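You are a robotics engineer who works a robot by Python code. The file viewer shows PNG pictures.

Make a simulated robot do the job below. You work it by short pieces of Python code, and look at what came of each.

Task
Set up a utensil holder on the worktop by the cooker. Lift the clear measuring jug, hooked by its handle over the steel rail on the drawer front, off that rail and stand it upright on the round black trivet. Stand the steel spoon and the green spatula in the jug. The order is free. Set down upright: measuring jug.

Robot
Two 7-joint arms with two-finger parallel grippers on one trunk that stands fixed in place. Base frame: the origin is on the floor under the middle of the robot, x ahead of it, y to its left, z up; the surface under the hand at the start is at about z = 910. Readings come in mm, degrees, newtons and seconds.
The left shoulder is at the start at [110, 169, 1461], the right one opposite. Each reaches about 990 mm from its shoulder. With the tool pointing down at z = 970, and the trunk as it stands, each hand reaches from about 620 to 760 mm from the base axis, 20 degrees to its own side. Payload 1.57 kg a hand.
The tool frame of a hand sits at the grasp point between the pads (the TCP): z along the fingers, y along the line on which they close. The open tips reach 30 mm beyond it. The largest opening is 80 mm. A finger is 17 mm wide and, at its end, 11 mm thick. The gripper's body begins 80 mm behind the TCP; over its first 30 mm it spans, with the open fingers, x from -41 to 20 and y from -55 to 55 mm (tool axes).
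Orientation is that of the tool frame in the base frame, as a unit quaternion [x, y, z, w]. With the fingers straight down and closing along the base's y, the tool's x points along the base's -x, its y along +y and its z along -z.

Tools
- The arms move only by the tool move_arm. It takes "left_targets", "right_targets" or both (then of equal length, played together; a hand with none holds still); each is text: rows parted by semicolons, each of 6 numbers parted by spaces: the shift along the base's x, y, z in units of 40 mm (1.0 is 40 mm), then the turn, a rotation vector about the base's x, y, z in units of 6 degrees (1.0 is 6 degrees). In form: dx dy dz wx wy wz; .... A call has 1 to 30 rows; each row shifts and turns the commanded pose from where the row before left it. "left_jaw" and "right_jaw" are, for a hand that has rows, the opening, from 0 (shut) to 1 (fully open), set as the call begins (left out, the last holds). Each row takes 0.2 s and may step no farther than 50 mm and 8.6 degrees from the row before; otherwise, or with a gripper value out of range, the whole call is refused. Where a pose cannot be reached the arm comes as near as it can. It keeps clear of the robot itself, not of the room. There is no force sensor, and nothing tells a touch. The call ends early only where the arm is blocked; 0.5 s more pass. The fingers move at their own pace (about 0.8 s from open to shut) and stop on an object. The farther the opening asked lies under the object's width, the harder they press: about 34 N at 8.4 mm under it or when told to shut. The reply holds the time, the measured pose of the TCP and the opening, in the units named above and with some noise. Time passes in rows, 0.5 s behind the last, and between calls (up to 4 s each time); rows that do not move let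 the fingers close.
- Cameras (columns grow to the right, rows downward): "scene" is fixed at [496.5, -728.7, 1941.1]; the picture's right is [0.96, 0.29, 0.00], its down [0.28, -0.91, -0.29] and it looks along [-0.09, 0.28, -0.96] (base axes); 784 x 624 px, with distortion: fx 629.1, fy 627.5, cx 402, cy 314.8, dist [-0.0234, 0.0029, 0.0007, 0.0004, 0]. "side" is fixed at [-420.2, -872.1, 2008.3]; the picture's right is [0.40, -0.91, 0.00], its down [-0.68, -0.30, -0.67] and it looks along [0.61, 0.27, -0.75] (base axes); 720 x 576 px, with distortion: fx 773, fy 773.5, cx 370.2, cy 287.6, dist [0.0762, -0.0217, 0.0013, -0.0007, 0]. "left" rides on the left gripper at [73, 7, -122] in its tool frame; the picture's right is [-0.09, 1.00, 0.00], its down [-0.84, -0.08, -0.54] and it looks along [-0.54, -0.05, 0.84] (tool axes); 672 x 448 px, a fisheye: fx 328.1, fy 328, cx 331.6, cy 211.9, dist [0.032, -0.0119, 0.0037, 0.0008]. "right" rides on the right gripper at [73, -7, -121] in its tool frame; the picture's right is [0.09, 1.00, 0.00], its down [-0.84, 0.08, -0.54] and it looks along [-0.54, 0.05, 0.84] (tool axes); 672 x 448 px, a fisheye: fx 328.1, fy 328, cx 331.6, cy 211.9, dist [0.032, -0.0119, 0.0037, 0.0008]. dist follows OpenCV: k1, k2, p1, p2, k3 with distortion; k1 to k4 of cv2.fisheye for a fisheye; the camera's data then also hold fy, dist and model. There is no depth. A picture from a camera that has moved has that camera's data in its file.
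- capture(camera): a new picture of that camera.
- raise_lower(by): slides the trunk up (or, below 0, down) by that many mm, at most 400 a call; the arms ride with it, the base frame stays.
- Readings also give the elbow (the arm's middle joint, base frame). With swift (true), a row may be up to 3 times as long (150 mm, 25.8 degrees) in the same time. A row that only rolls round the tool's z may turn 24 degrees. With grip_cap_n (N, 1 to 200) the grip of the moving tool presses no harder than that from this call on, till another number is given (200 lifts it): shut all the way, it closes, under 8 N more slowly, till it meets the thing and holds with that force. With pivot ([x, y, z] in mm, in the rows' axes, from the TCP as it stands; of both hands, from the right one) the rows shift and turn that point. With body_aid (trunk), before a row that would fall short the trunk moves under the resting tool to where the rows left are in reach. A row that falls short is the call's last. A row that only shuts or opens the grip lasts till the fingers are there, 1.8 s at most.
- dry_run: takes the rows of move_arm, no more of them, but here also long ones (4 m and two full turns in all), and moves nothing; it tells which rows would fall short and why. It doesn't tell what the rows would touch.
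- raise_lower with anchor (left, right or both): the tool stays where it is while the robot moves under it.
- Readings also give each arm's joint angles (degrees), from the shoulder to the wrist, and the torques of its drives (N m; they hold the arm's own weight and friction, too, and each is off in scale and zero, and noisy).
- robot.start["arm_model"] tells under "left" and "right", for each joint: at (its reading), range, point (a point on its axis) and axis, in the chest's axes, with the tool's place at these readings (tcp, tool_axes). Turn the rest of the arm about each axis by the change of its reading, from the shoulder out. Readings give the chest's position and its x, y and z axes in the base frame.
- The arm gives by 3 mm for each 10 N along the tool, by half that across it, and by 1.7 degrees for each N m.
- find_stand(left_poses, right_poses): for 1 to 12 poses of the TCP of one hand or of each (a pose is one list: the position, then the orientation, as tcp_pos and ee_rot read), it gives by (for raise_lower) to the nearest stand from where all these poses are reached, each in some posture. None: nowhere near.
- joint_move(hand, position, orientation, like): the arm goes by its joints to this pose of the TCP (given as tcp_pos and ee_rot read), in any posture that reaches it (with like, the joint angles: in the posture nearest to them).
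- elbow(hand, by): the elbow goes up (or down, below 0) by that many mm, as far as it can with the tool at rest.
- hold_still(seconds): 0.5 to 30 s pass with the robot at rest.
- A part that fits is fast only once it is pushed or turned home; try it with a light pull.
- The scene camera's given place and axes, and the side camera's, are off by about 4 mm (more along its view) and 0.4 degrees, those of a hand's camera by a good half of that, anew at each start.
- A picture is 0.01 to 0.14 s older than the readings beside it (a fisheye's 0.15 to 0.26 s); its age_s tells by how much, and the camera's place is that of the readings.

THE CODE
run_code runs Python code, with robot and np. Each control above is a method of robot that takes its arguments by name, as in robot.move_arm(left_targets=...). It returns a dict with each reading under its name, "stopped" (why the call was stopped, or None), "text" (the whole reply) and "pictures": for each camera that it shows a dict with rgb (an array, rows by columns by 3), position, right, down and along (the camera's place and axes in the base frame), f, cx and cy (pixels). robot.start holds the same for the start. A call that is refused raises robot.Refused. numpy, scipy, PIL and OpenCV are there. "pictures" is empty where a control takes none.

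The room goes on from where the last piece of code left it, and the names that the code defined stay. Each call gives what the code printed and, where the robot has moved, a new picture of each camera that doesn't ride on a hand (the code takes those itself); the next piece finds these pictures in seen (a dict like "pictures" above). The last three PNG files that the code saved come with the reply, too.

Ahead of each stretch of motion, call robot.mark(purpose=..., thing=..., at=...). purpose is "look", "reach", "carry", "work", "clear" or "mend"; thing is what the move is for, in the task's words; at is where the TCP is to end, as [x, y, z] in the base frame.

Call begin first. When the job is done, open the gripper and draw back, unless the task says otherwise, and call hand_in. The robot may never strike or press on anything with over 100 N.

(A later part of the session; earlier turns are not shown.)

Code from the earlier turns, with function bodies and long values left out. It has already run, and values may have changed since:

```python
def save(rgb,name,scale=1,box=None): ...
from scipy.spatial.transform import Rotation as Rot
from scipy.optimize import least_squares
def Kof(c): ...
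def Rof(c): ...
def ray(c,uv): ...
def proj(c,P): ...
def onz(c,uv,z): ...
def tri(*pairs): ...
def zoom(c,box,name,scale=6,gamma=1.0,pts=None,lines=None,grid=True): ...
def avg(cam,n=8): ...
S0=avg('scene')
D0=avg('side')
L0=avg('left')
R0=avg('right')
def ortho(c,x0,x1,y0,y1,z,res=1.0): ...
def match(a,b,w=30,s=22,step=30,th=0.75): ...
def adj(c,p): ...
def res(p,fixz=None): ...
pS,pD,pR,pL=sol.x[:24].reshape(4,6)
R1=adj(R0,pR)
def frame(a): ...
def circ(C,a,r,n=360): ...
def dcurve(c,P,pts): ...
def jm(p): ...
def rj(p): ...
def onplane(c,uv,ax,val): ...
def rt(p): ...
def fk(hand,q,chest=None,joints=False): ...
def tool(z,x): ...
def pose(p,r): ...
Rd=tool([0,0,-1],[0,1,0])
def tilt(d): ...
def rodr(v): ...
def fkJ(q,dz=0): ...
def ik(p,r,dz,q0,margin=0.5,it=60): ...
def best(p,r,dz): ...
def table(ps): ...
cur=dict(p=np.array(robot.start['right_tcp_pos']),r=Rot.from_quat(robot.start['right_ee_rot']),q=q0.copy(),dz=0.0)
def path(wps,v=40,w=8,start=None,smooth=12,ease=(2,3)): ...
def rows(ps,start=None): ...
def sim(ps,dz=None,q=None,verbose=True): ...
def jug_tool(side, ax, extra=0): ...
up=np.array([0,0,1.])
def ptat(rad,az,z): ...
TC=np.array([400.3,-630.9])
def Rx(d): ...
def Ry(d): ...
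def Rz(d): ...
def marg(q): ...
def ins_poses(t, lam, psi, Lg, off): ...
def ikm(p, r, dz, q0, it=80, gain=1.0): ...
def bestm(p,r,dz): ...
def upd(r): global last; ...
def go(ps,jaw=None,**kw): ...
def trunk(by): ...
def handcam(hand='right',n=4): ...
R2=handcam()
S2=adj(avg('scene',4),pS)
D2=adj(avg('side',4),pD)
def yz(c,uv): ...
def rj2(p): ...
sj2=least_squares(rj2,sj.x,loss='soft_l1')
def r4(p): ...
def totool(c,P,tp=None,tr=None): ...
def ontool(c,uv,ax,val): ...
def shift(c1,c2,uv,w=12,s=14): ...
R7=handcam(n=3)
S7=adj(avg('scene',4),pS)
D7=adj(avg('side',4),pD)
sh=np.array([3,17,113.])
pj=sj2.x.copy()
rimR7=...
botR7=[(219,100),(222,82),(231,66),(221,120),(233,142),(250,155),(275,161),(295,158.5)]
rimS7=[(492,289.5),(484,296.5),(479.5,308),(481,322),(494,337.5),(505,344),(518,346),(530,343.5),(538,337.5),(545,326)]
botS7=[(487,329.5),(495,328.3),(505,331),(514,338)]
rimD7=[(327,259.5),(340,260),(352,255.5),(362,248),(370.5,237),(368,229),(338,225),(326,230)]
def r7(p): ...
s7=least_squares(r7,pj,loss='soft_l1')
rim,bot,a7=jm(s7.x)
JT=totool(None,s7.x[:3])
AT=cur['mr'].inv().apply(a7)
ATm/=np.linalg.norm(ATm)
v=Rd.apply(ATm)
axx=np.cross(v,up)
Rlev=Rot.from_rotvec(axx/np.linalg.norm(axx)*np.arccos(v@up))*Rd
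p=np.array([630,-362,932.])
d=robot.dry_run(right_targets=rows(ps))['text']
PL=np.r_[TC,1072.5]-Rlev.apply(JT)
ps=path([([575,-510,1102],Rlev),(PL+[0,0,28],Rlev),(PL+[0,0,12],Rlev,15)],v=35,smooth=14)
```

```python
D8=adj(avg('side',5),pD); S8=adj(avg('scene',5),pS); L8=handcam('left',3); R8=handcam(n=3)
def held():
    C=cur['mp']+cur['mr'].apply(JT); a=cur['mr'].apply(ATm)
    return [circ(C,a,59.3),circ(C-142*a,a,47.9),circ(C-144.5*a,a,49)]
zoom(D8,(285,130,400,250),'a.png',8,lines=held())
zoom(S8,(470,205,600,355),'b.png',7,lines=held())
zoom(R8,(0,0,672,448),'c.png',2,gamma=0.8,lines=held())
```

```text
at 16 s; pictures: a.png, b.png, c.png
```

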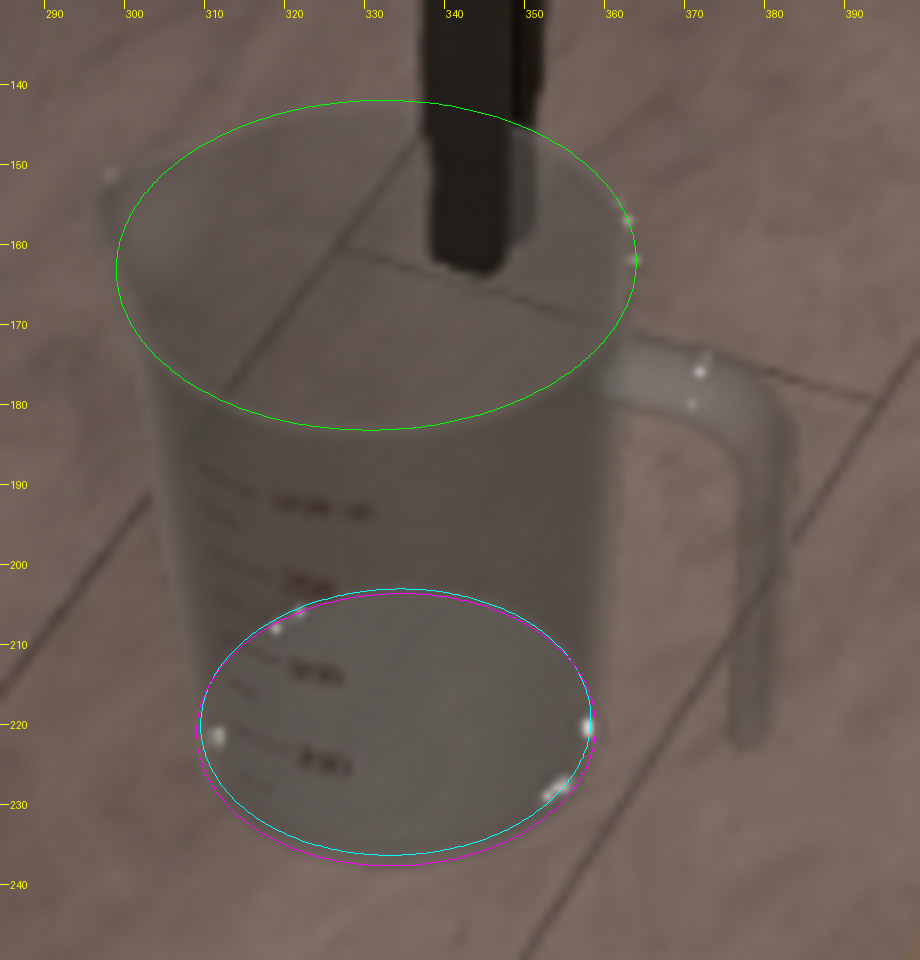

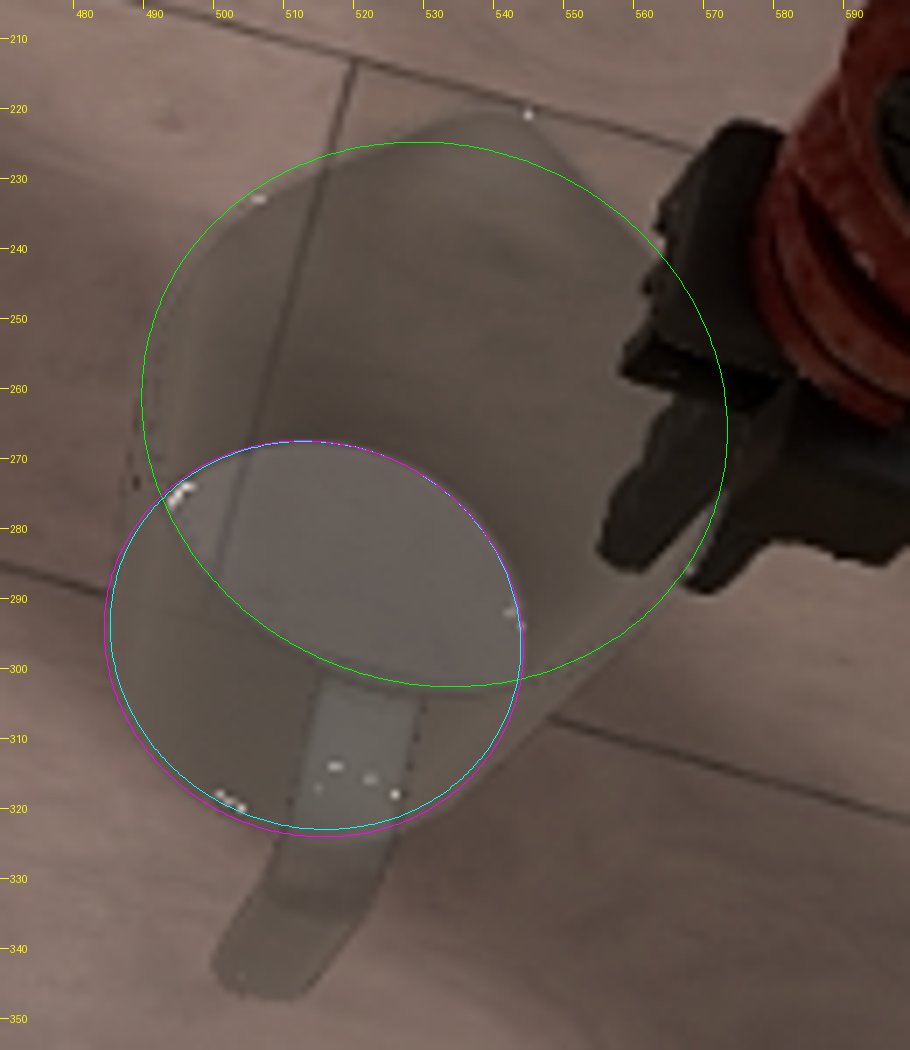

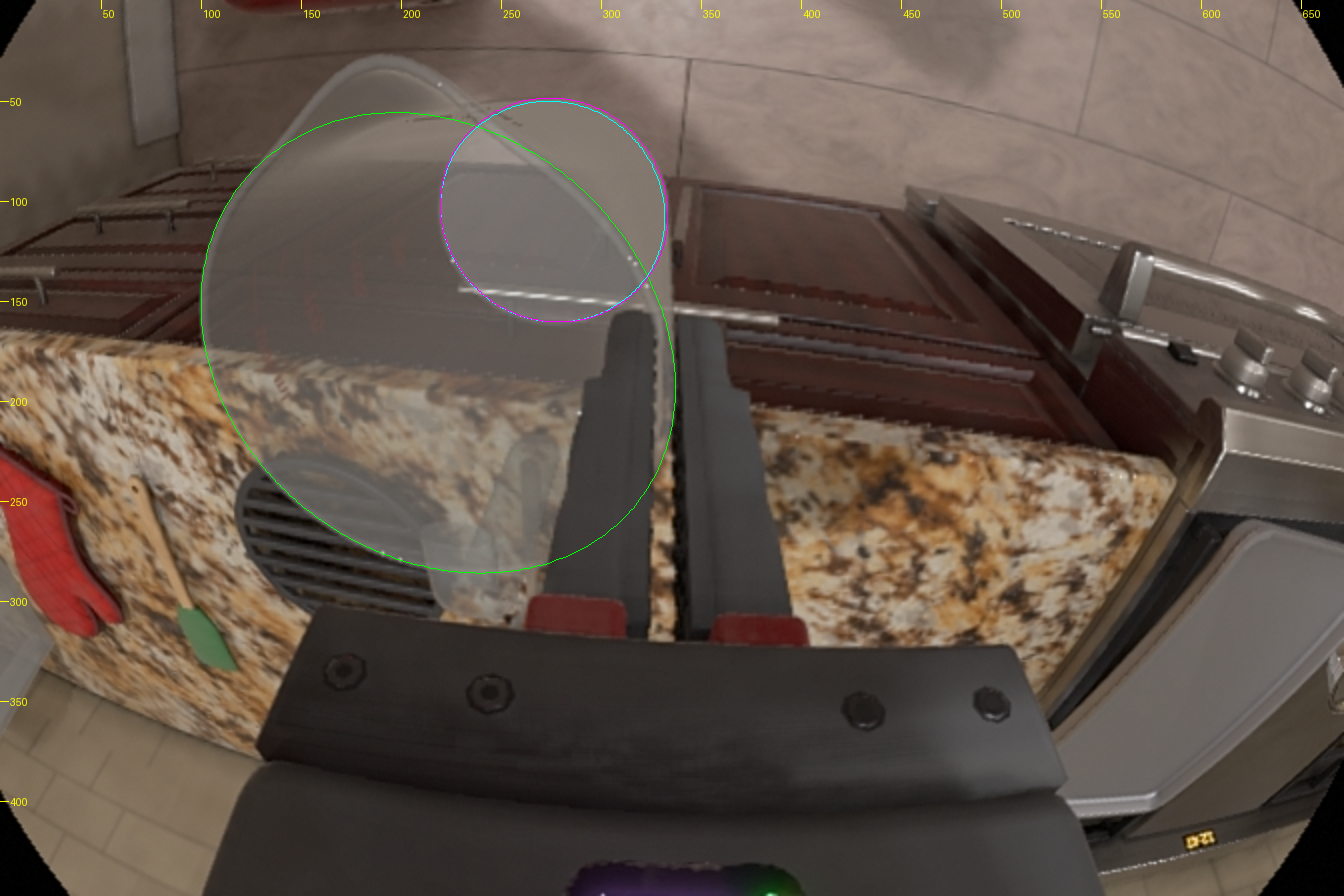

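```python
ps=path([([570,-505,1102],Rlev),(PL+[0,0,28],Rlev),(PL+[0,0,10],Rlev,14),(PL,Rlev,6)],v=35,smooth=14)
d=robot.dry_run(right_targets=rows(ps))['text']; print(len(ps),d)
assert d.startswith('every row')
robot.mark(purpose='carry',thing='clear measuring jug',at=[float(x) for x in PL])
r=go(ps)
D9=adj(avg('side',4),pD); R9=handcam(n=3)
zoom(D9,(365,225,505,395),'a.png',6,lines=held()+[circ(np.r_[TC,928],up,49)])
zoom(R9,(0,0,672,448),'c.png',2,gamma=0.8,lines=held()+[circ(np.r_[TC,928],up,88)])
```

```text
15 every row is in reach
t 19.1 stopped None tcp [ 455.6 -629.2 1068.3] err [-1.2  0.4  1.6] rot err [-0.1  0.3  0. ] open 4.3 q [ 16.8  31.   23.5  -0.3  -5.7 -30.8  26.2] dz 50.3
   torques [-0.09, 14.9, -1.31, 1.38, 0.05, -0.2, 0.07] elbow [385.0, -452.3, 1360.9]
at 19 s; pictures: scene, side, a.png, c.png
```

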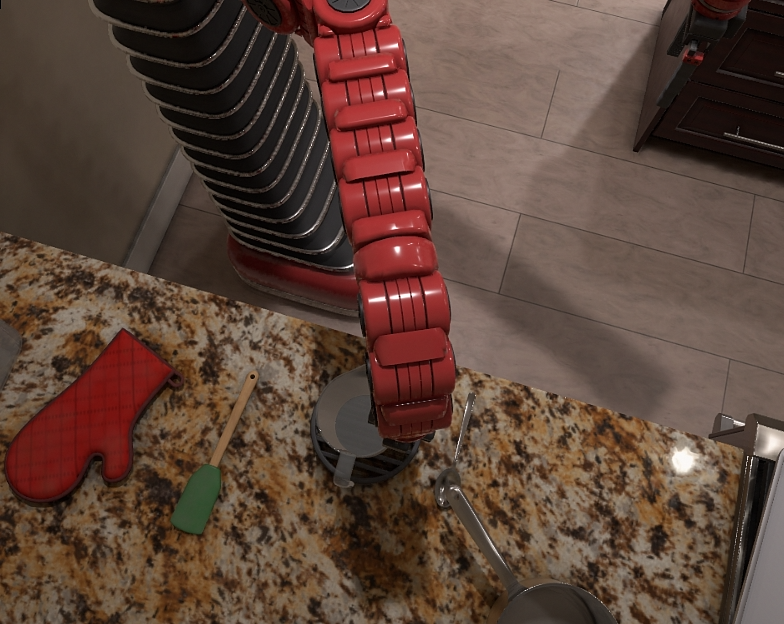

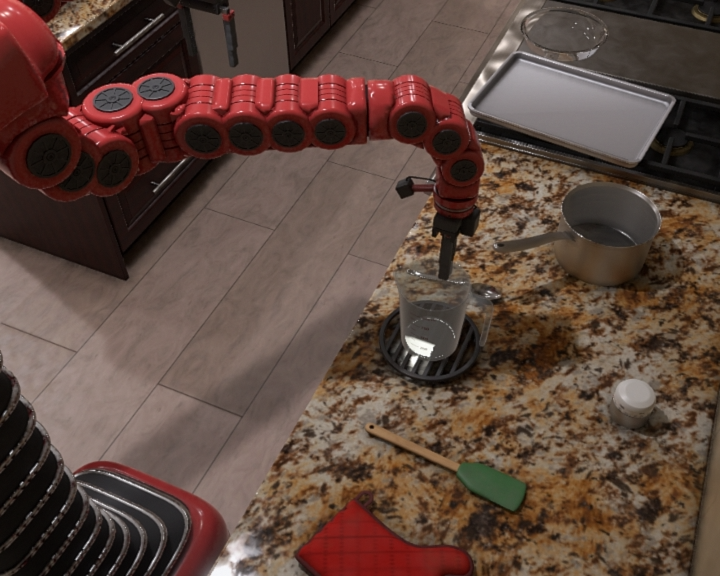

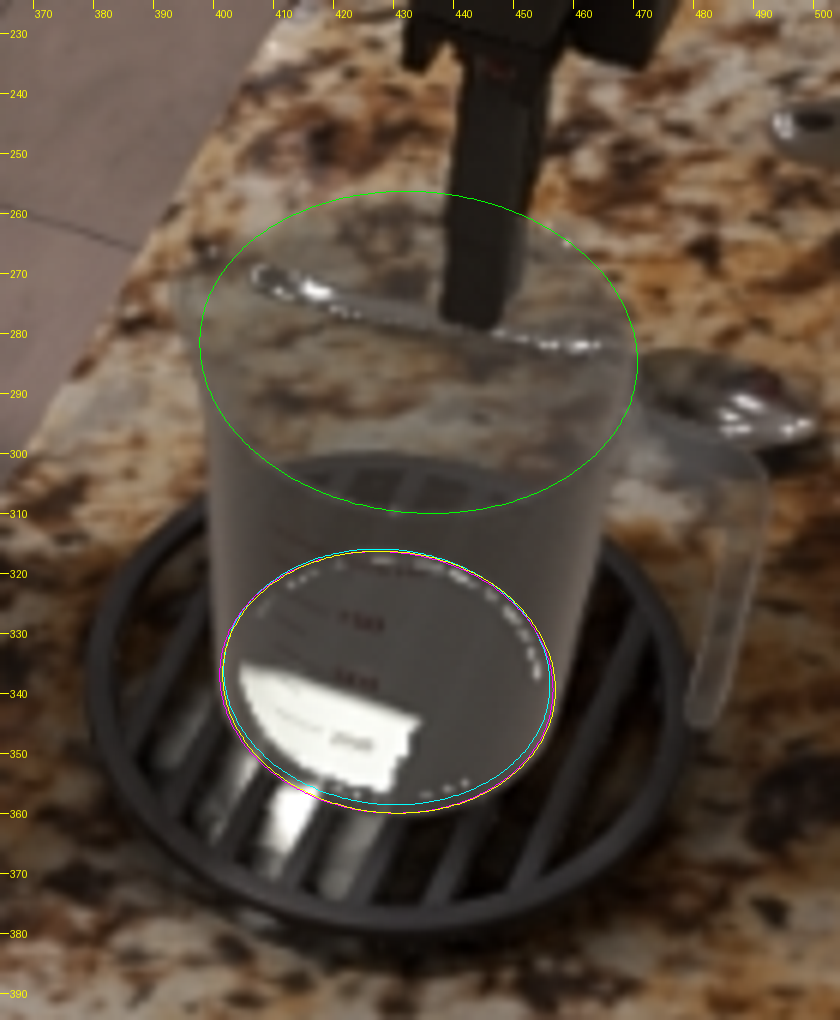

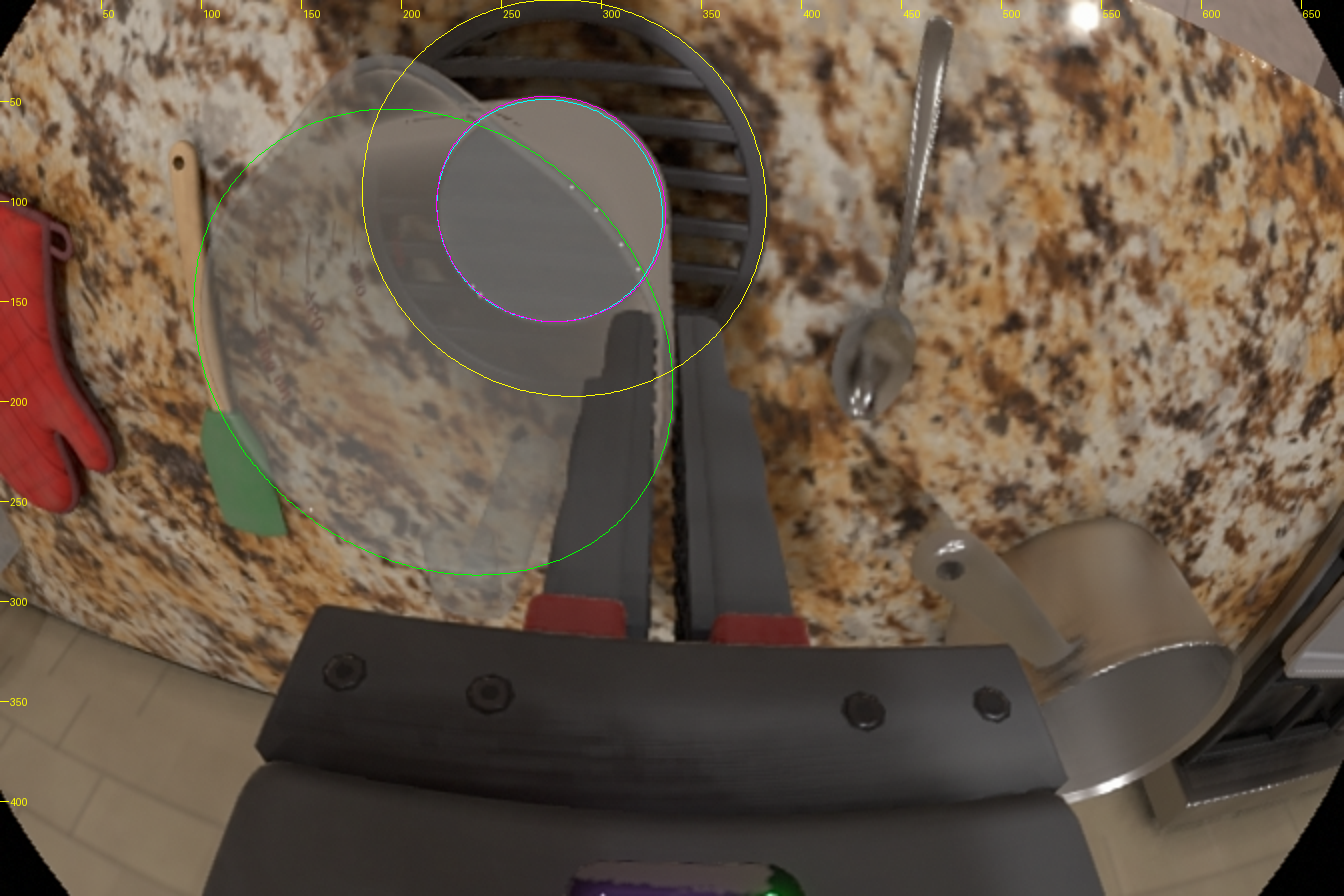

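```python
def rawadj(c,p,tp=None):
    # hand-eye correction p in the camera's own axes
    c=dict(c.get('raw',c)); A=Rof(c)
    c['position']=np.array(c['position'])+A.T@p[:3]
    M=Rot.from_rotvec(np.radians(p[3:6])).as_matrix()@A; c['right'],c['down'],c['along']=M
    return c
views=dict(S=S0,D=D0,L=L0,R0=R0,R2=R2['raw'],R8=R8['raw'],R9=R9['raw'])
views['S']=dict(S0); views['S']['rgb']=S2['rgb']
B2=(0,950,-1000,-450)
orth={k:ortho(c,*B2,909) for k,c in views.items()}
obs2=[]
for a,b in [('S','D'),('S','L'),('S','R0'),('D','R0'),('S','R2'),('S','R8'),('S','R9'),('D','R9'),('R0','R9'),('R0','R2'),('R0','R8'),('R8','R9'),('R2','R9')]:
    m=match(orth[a],orth[b],w=18,s=20,step=20,th=0.94)
    if not len(m): continue
    Pa=np.c_[m[:,0]+B2[0],B2[3]-m[:,1],np.full(len(m),909)]; Pb=np.c_[m[:,2]+B2[0],B2[3]-m[:,3],np.full(len(m),909)]
    ok=(Pa[:,1]<-512)&(np.hypot(*(Pa[:,:2]-TC).T)>125)&~((Pa[:,0]<240))
    if ok.sum()<3: continue
    idx=np.where(ok)[0]; idx=idx[::max(1,len(idx)//40)]
    obs2.append((a,b,proj(views[a],Pa[idx]),proj(views[b],Pb[idx]))); print(a,b,len(idx),end='; ')
RK=['R0','R2','R8','R9']
def build(p):
    cs=dict(S=adj(views['S'],p[0:6]),D=adj(D0,p[6:12]),L=adj(L0,p[12:18]))
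    for i,k in enumerate(RK): cs[k]=adj(rawadj(views[k],p[18:24]),p[25+6*i:31+6*i])
    return cs
sg=np.r_[[4]*3,[.4]*3,[4]*3,[.4]*3,[2]*3,[.25]*3,[2]*3,[.25]*3,5,([.5]*3+[.1]*3)*4]
def res2(p):
    cs=build(p); z=909+p[24]
    return np.concatenate([((onz(cs[a],ua,z)-onz(cs[b],ub,z))[:,:2]/0.8).ravel() for a,b,ua,ub in obs2]+[p/sg])
s2=least_squares(res2,np.zeros(49),loss='soft_l1')
x=s2.x; print('\n',x[:24].reshape(4,6).round(2),x[24],x[25:].reshape(4,6).round(2),np.median(abs(res2(x))))
print('sd',np.sqrt(np.diag(np.linalg.inv(s2.jac.T@s2.jac)))[18:25].round(2))
zoom(R0,(215,135,275,205),'a.png',10,gamma=0.6); zoom(R0,(395,150,455,220),'b.png',10,gamma=0.6); zoom(R7,(285,140,385,210),'c.png',10,gamma=0.7)
```

```text
S D 42; S L 52; S R0 53; D R0 41; S R2 47; S R8 77; S R9 45; D R9 41; R0 R9 51; R0 R2 25; R0 R8 9; R8 R9 48; R2 R9 35; 
 [[-3.73  1.36 -7.67 -0.3   0.06 -0.2 ]
 [ 4.44 -0.84 -8.75 -0.09 -0.34  0.  ]
 [-0.21  0.18 -0.24 -0.09  0.32 -0.05]
 [ 0.71  0.11 -2.6   0.06 -0.06  0.22]] 1.8974066090547987 [[-0.05 -0.02  0.08  0.04  0.02  0.06]
 [ 0.54 -0.15 -0.04  0.02 -0.01 -0.01]
 [-1.45 -0.46 -0.63  0.02 -0.   -0.03]
 [ 0.17  1.59  1.28 -0.1   0.07  0.01]] 0.13607973858242417
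sd [0.64 1.15 1.47 0.06 0.08 0.1  1.66]
at 19 s; pictures: a.png, b.png, c.png
```

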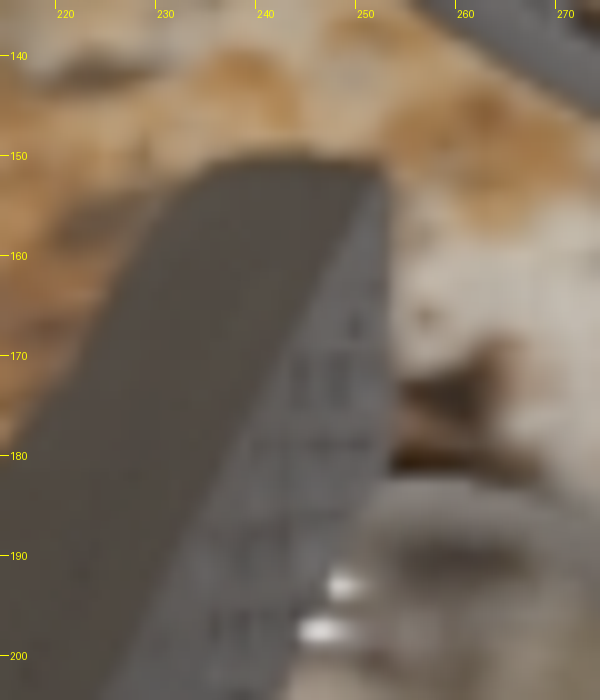

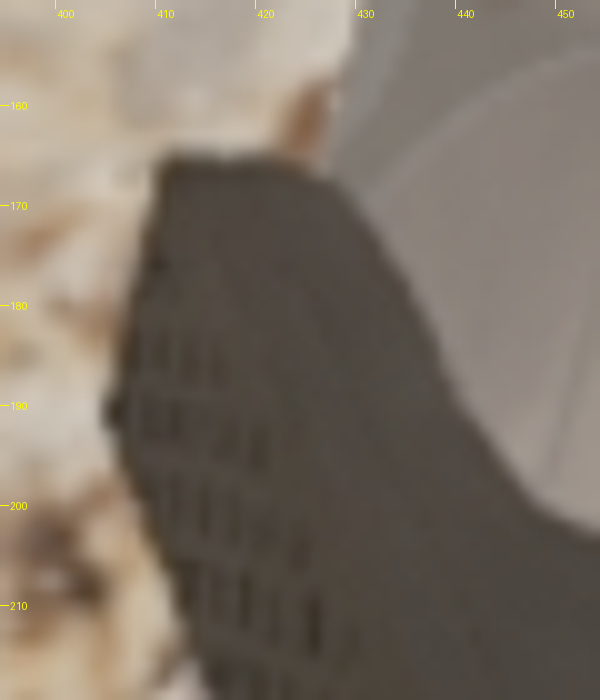

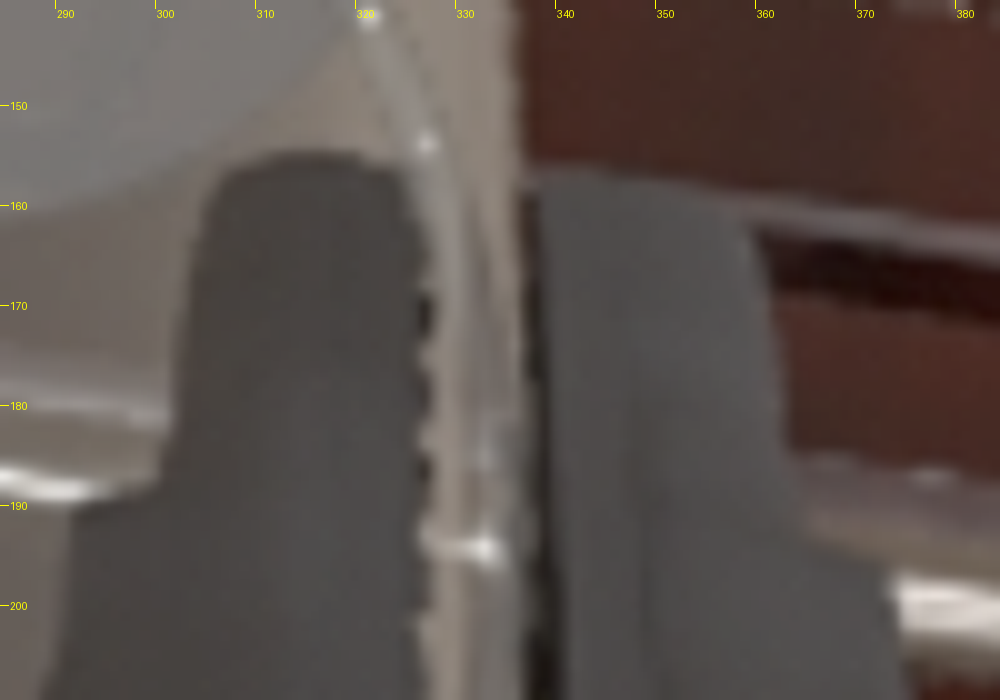

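```python
CS=build(x); pS2=x[0:6]; pD2=x[6:12]; pHE=x[18:24]; ZT=910.3
def handcam(hand='right',n=3):
    c=avg(hand,n); raw=dict(c)
    c=rawadj(c,pHE) if hand=='right' else c
    c['raw']=raw; return c
def fixed(n=4): return adj(avg('scene',n),pS2),adj(avg('side',n),pD2)
print('end',tri((CS['S'],(471.5,392)),(CS['D'],(406.5,270)),(CS['R0'],(388,202.5)),(CS['R9'],(469.5,8.5))))
print('neck',tri((CS['S'],(452,467)),(CS['D'],(468,284.5)),(CS['R0'],(282,201.5)),(CS['R9'],(445,150))))
print('tip',tri((CS['S'],(442,507)),(CS['D'],(501,295.5)),(CS['R9'],(430,209.5))))
for uv in [(408,270.5),(415,273),(425,275.8),(435,277.8),(445,279.6),(455,281.2),(465,283)]:
    print(onplane(CS['D'],uv,0,550).round(1),end=' ')
print()
zoom(CS['R9'],(400,0,500,220),'a.png',5)
T45=tilt(45)
Gs=np.array([550,-592,918.])
def tcp_for(G,T,zlow):
    # TCP so that the lowest finger corner is at zlow and the pads' bite is centred over G
    zt=T.apply([0,0,1]); xt=T.apply([1,0,0]); c=30*zt+8.5*xt*(-1 if xt[2]>0 else 1)
    return np.array([G[0],G[1],zlow])-c
PS=tcp_for(Gs,T45,ZT+1.0); print(PS)
pre=PS+[0,12,42]
up1=cur['p']-Rlev.apply([0,0,52])
ps=[(cur['p'],Rlev)]*2+path([(up1,Rlev,25),([535,-570,1105],tilt(15)),(pre,T45)],v=35,w=7,smooth=12)
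q,e=sim(ps)
print(robot.dry_run(right_targets=rows(ps))['text'])
```

```text
end (array([ 547.8, -527.2,  914.9]), [array([0.1, 0.1]), array([-0.1,  0. ]), array([-0. ,  0.2]), array([-0.4, -0. ])])
neck (array([ 549.1, -651.6,  928. ]), [array([ 0.4, -0.5]), array([0.6, 0. ]), array([ 1.5, -0.9]), array([-0. ,  1.9])])
tip (array([ 550.9, -714.3,  924.1]), [array([ 0.4, -0. ]), array([-0.1,  0. ]), array([-0.5,  0.2])])
[ 550.  -529.7  912.4] [ 550.  -544.3  911.7] [ 550.  -564.8  912.8] [ 550.  -585.   916.1] [ 550.  -605.   919.9] [ 550.  -624.7  924.2] [ 550.  -644.1  927.9] 
[ 550.         -576.7972042   938.52361108]
[ 457. -630. 1067.] [ 24.  28.  18.   2.  -0. -32.  30.] 0.1
[ 457. -630. 1067.] [ 24.  28.  18.   2.  -0. -32.  30.] 0.1
[ 457. -630. 1073.] [ 24.  29.  18.   2.  -1. -32.  30.] 0.1
[ 459. -629. 1093.] [ 23.  30.  18.   2.  -3. -33.  30.] 0.0
[ 466. -625. 1112.] [ 21.  31.  19.   1.  -5. -33.  30.] 0.1
[ 487. -608. 1114.] [ 13.  31.  22.   0.  -8. -30.  32.] 0.1
[ 513. -587. 1108.] [  4.  32.  25.  -0. -11. -28.  36.] 0.2
[ 533. -572. 1095.] [ -4.  31.  28.  -1. -13. -25.  40.] 0.1
[ 539. -569. 1070.] [ -9.  29.  29.  -1. -13. -22.  45.] 0.0
[ 543. -567. 1041.] [-13.  26.  29.  -1. -13. -20.  52.] 0.1
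[ 546. -566. 1012.] [-16.  22.  28.  -0. -14. -18.  61.] 0.2
[ 549. -565.  988.] [-18.  19.  26.   1. -16. -18.  71.] 0.1
[ 550. -565.  981.] [-18.  19.  26.   2. -18. -18.  75.] 0.1
every row is in reach
at 19 s; pictures: scene, side, a.png
```

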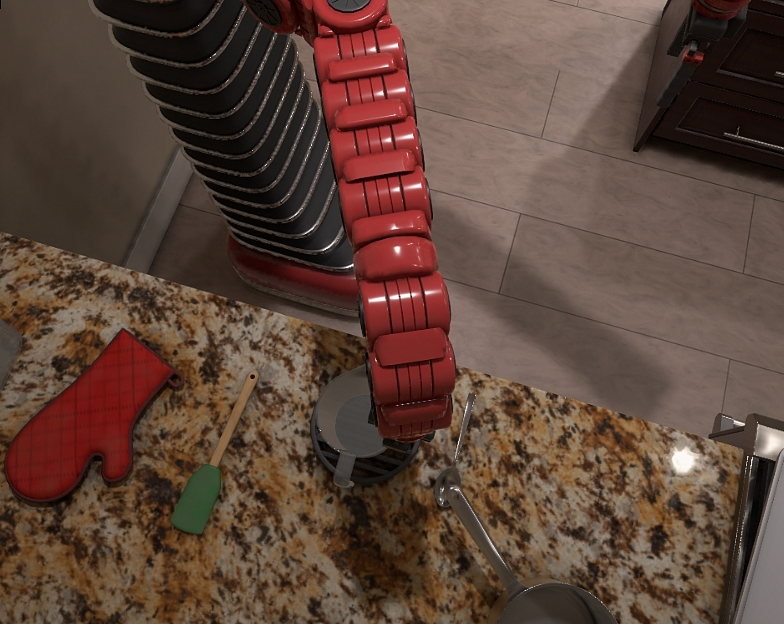

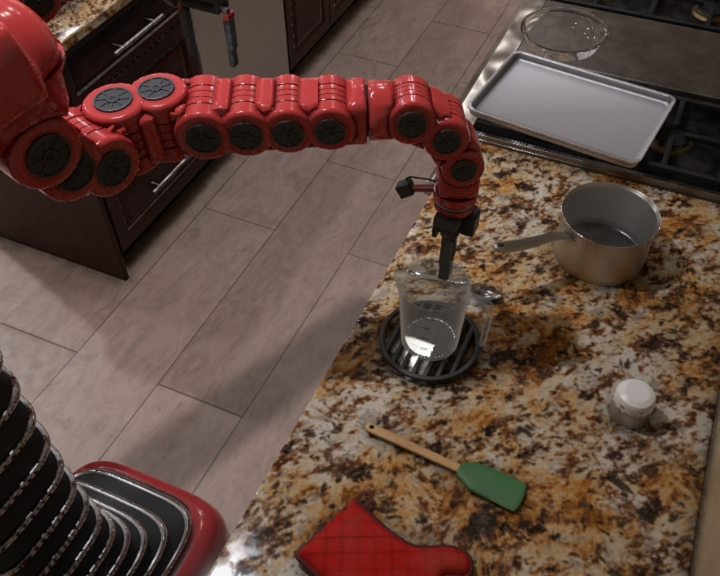

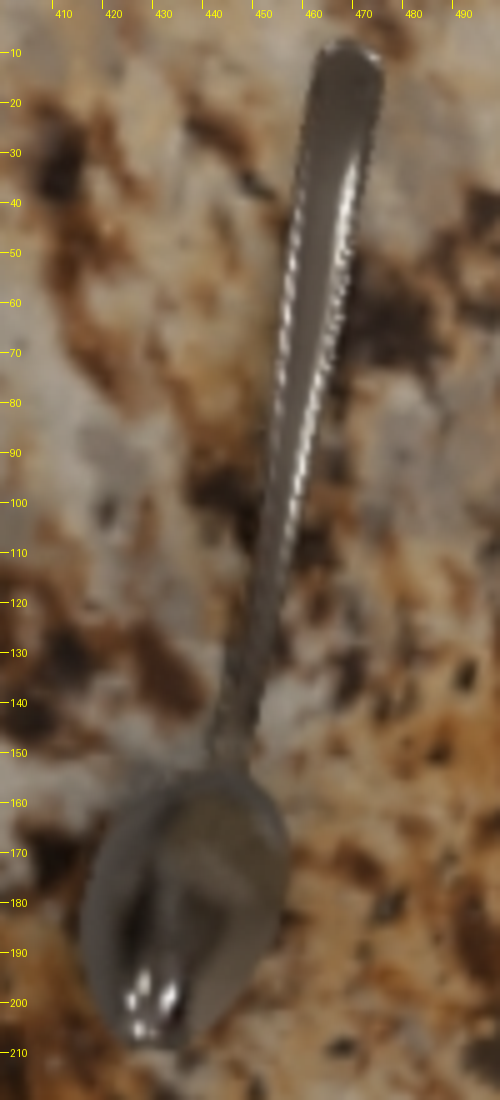

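```python
Gs=np.array([548.4,-594,919.])
PS=tcp_for(Gs,T45,ZT+1.0); pre=PS+[0,12,42]
up1=cur['p']-Rlev.apply([0,0,60])
ps=[(cur['p'],Rlev)]*2+path([(up1,Rlev,25),([535,-570,1112],tilt(15)),(pre,T45)],v=35,w=7,smooth=12)
d=robot.dry_run(right_targets=rows(ps))['text']; print(len(ps),d)
assert d.startswith('every row')
robot.mark(purpose='clear',thing='clear measuring jug',at=[float(v) for v in up1])
n=5
r=go(ps[:n],jaw=0.42)
robot.mark(purpose='reach',thing='steel spoon',at=[float(v) for v in PS])
r=go(ps[n:]+[ps[-1]])
R10=handcam(); S10,D10=fixed()
spl=np.array([[547.8,-527.2,914.9],[548,-545,914],[548.2,-565,915],[548.4,-585,918.3],[548.6,-605,922],[548.8,-625,925.5],[549.1,-651.6,928],[550.9,-714.3,924.1]])
zoom(R10,(0,0,672,448),'a.png',2,gamma=0.8,pts=spl)
```

```text
14 every row is in reach
t 21.1 stopped None tcp [ 458.2 -628.2 1112.1] err [-3.1  0.1 -0.4] rot err [ 0.1  0.2 -0.2] open 33.3 q [ 14.5  31.7  24.6   1.6  -7.4 -33.5  25.4] dz 50.2
   torques [0.27, 18.29, -1.93, 2.7, 0.0, -0.04, 0.05] elbow [389.7, -447.0, 1382.2]
t 23.9 stopped None tcp [ 549.3 -565.7  981.8] err [0.9 1.1 1.3] rot err [0.1 0.1 0.2] open 33.3 q [-15.9  10.2  29.2  13.4   4.7 -28.4  73.8] dz 47.5
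   torques [-0.16, 12.03, 8.23, 1.6, -1.04, 0.19, 0.09] elbow [364.2, -310.1, 1166.3]
at 24 s; pictures: scene, side, a.png
```

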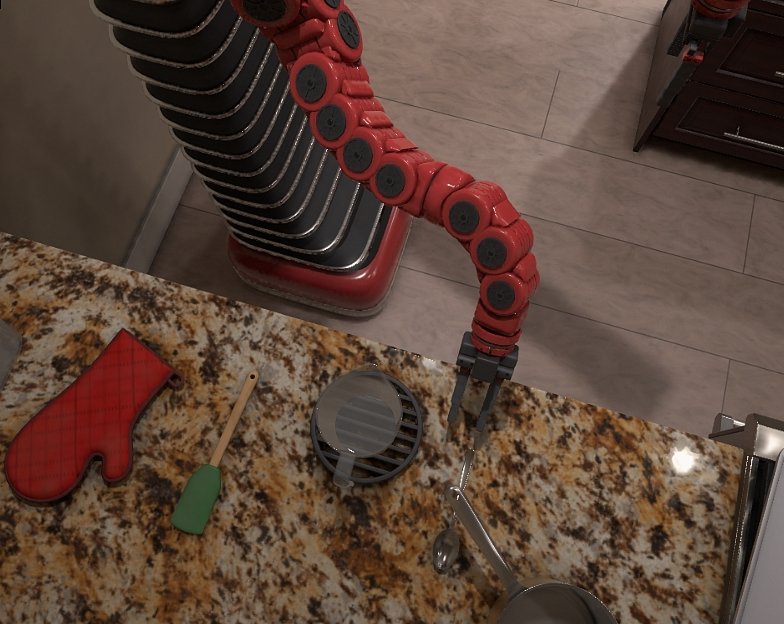

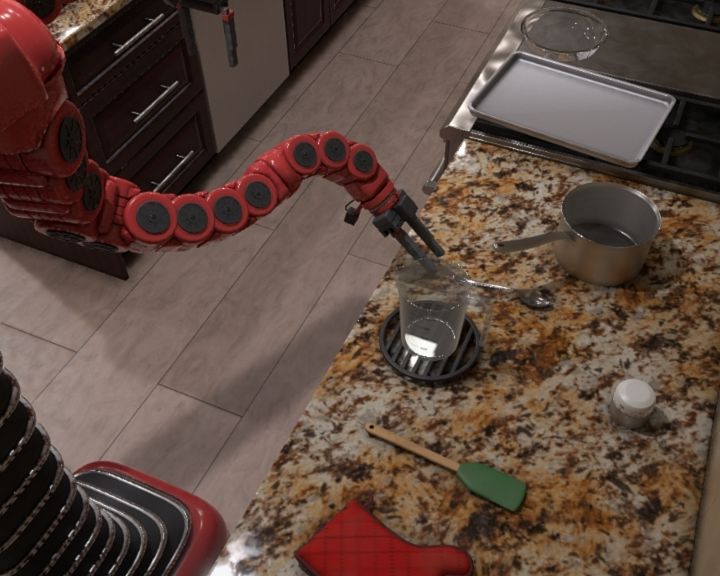

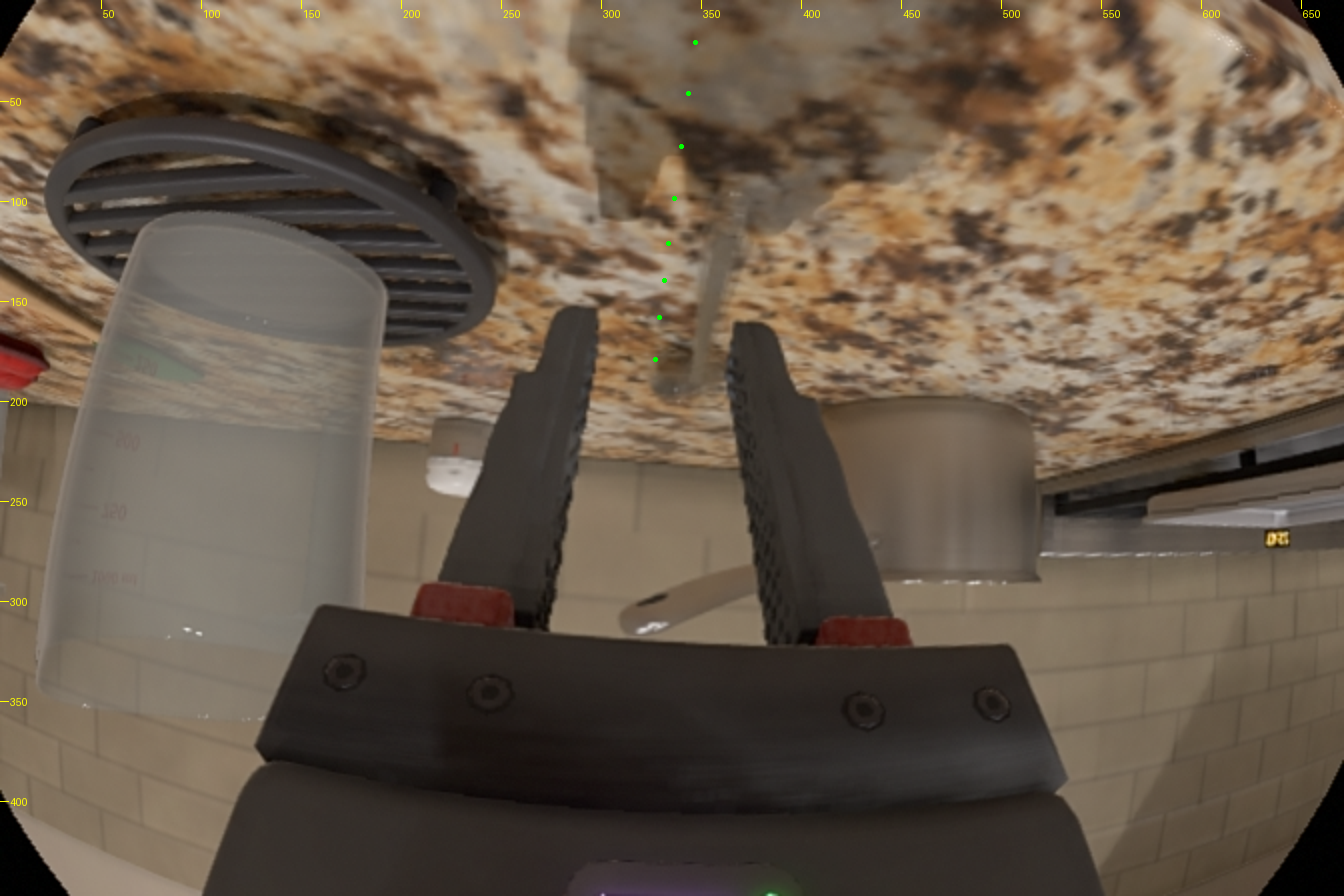

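```python
oA=ortho(adj(dict(S0,rgb=S2['rgb']),pS2),-150,950,-1000,-450,915); oB=ortho(S10,-150,950,-1000,-450,915)
save(np.vstack([oB,(np.abs(oA-oB)*4).clip(0,255)]),'a.png')
zoom(S10,(410,420,520,590),'b.png',6,gamma=0.8)
zoom(D10,(440,255,570,325),'c.png',8,gamma=0.8)
print(last['text'])
```

```text
time_s: 23.9
left_tcp_pos: [687.3, -53.8, 1203.6]
left_ee_rot: [0.0, 1.0, 0.002, -0.002]
left_opening: 80.2
left_joint angles: [-18.6, 35.0, -1.7, 0.8, 0.8, -36.1, 22.3]
left_joint torques: [0.46, 15.11, -1.14, 1.97, 0.02, 0.2, -0.06]
left_elbow: [501.9, 20.2, 1448.7]
right_tcp_pos: [549.3, -565.7, 981.8]
right_ee_rot: [0.652, 0.655, -0.27, 0.27]
right_opening: 33.3
right_joint angles: [-15.9, 10.2, 29.2, 13.4, 4.7, -28.4, 73.8]
right_joint torques: [-0.16, 12.03, 8.23, 1.6, -1.04, 0.19, 0.09]
right_elbow: [364.2, -310.1, 1166.3]
right joints allow a turn about the tool's z of: [100.0, -240.0]
trunk travel left (down, up): [-823.0, 67.0]
chest position: [5.2, -1.8, 1422.9]
chest axes: [[1.0, -0.0001, -0.0032], [0.0001, 1.0, 0.0011], [0.0032, -0.0011, 1.0]]
at 24 s; pictures: a.png, b.png, c.png
```

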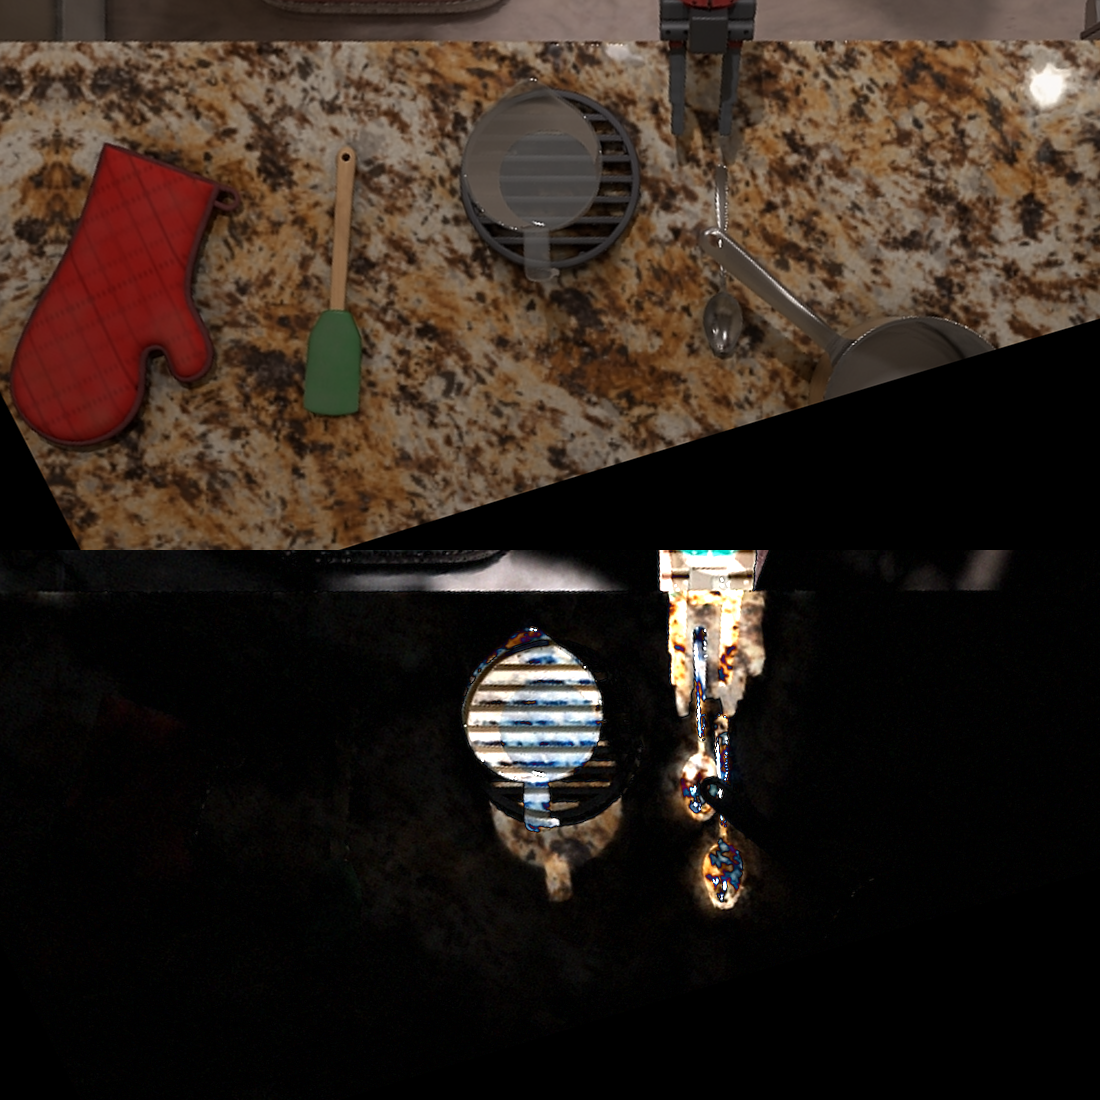

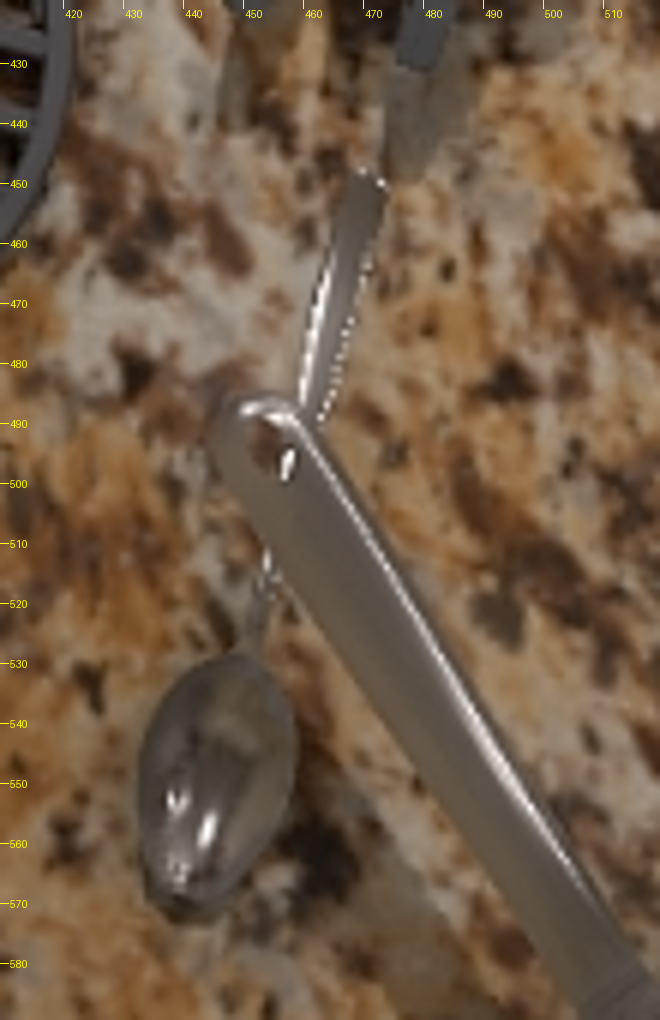

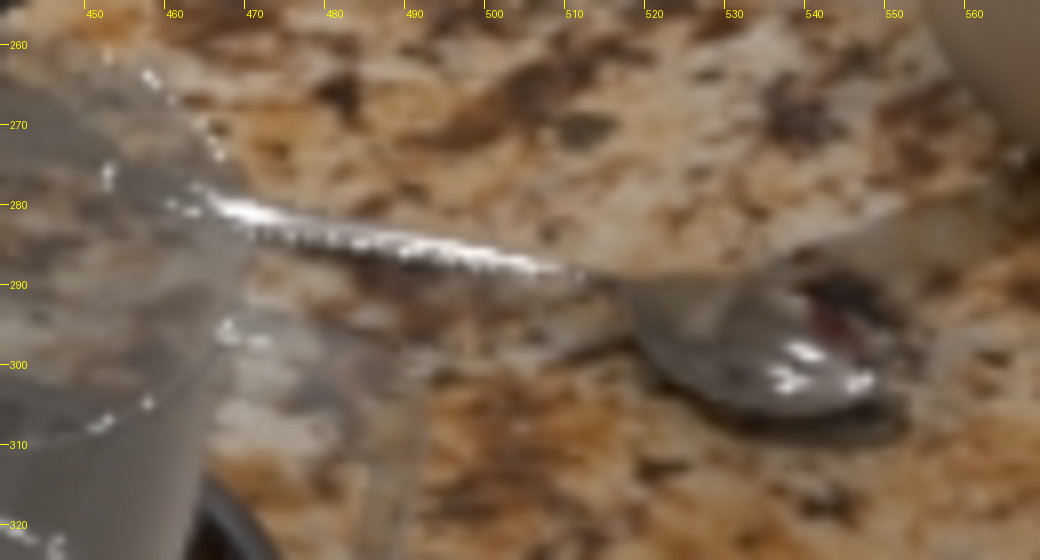

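```python
e_=tri((S10,(471.5,448)),(D10,(452,275.5)),(R10,(369,92)));print('end',e_)
n_=tri((S10,(450.5,528.5)),(D10,(516,290.5)),(R10,(347.5,190)));print('neck',n_)
t_=tri((S10,(438.5,572)),(D10,(550,302.5)));print('tip',t_)
spl2=spl+[23,-90.5,0]
zoom(R10,(300,70,400,210),'a.png',7,gamma=0.8,pts=spl2)
zoom(S10,(410,420,520,590),'b.png',6,gamma=0.8,pts=spl2)
Gs=np.array([571.4,-684,919.])
PS=tcp_for(Gs,T45,ZT+1.0); pre=PS+[0,18,22]
ps=path([(pre,T45,30),(PS,T45,10)])
q,e=sim(ps)
print(robot.dry_run(right_targets=rows(ps))['text'])
zoom(D10,(480,170,680,300),'c.png',5)
```

```text
end (array([ 573.7, -610. ,  900.5]), [array([ 1.3, -1.2]), array([-1.1,  3.4]), array([4.8, 8. ])])
neck (array([ 571.9, -738.6,  926.1]), [array([ 0.9, -1.5]), array([1.1, 0.6]), array([-0.6,  0.4])])
tip (array([ 570.5, -803.7,  925.5]), [array([ 0.2, -1.7]), array([1.3, 0.2])])
[ 550. -574.  979.] [-17.  10.  29.  13.   4. -29.  75.] 0.0
[ 556. -595.  974.] [ -9.  13.  24.  12.  -7. -27.  70.] 0.2
[ 563. -622.  967.] [  5.  16.  14.  10. -23. -25.  68.] 0.2
[ 569. -645.  961.] [ 22.  19.   3.   7. -40. -22.  73.] 6.6
[ 571. -656.  954.] [ 23.  19.   3.   7. -38. -21.  72.] 14.5
[ 571. -662.  946.] [ 24.  19.   3.   7. -38. -21.  71.] 19.6
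[ 571. -667.  940.] [ 25.  18.   3.   7. -37. -20.  71.] 23.7
[ 571. -669.  939.] [ 25.  18.   3.   7. -37. -20.  71.] 25.1
every row is in reach
at 24 s; pictures: scene, side, a.png, b.png, c.png
```

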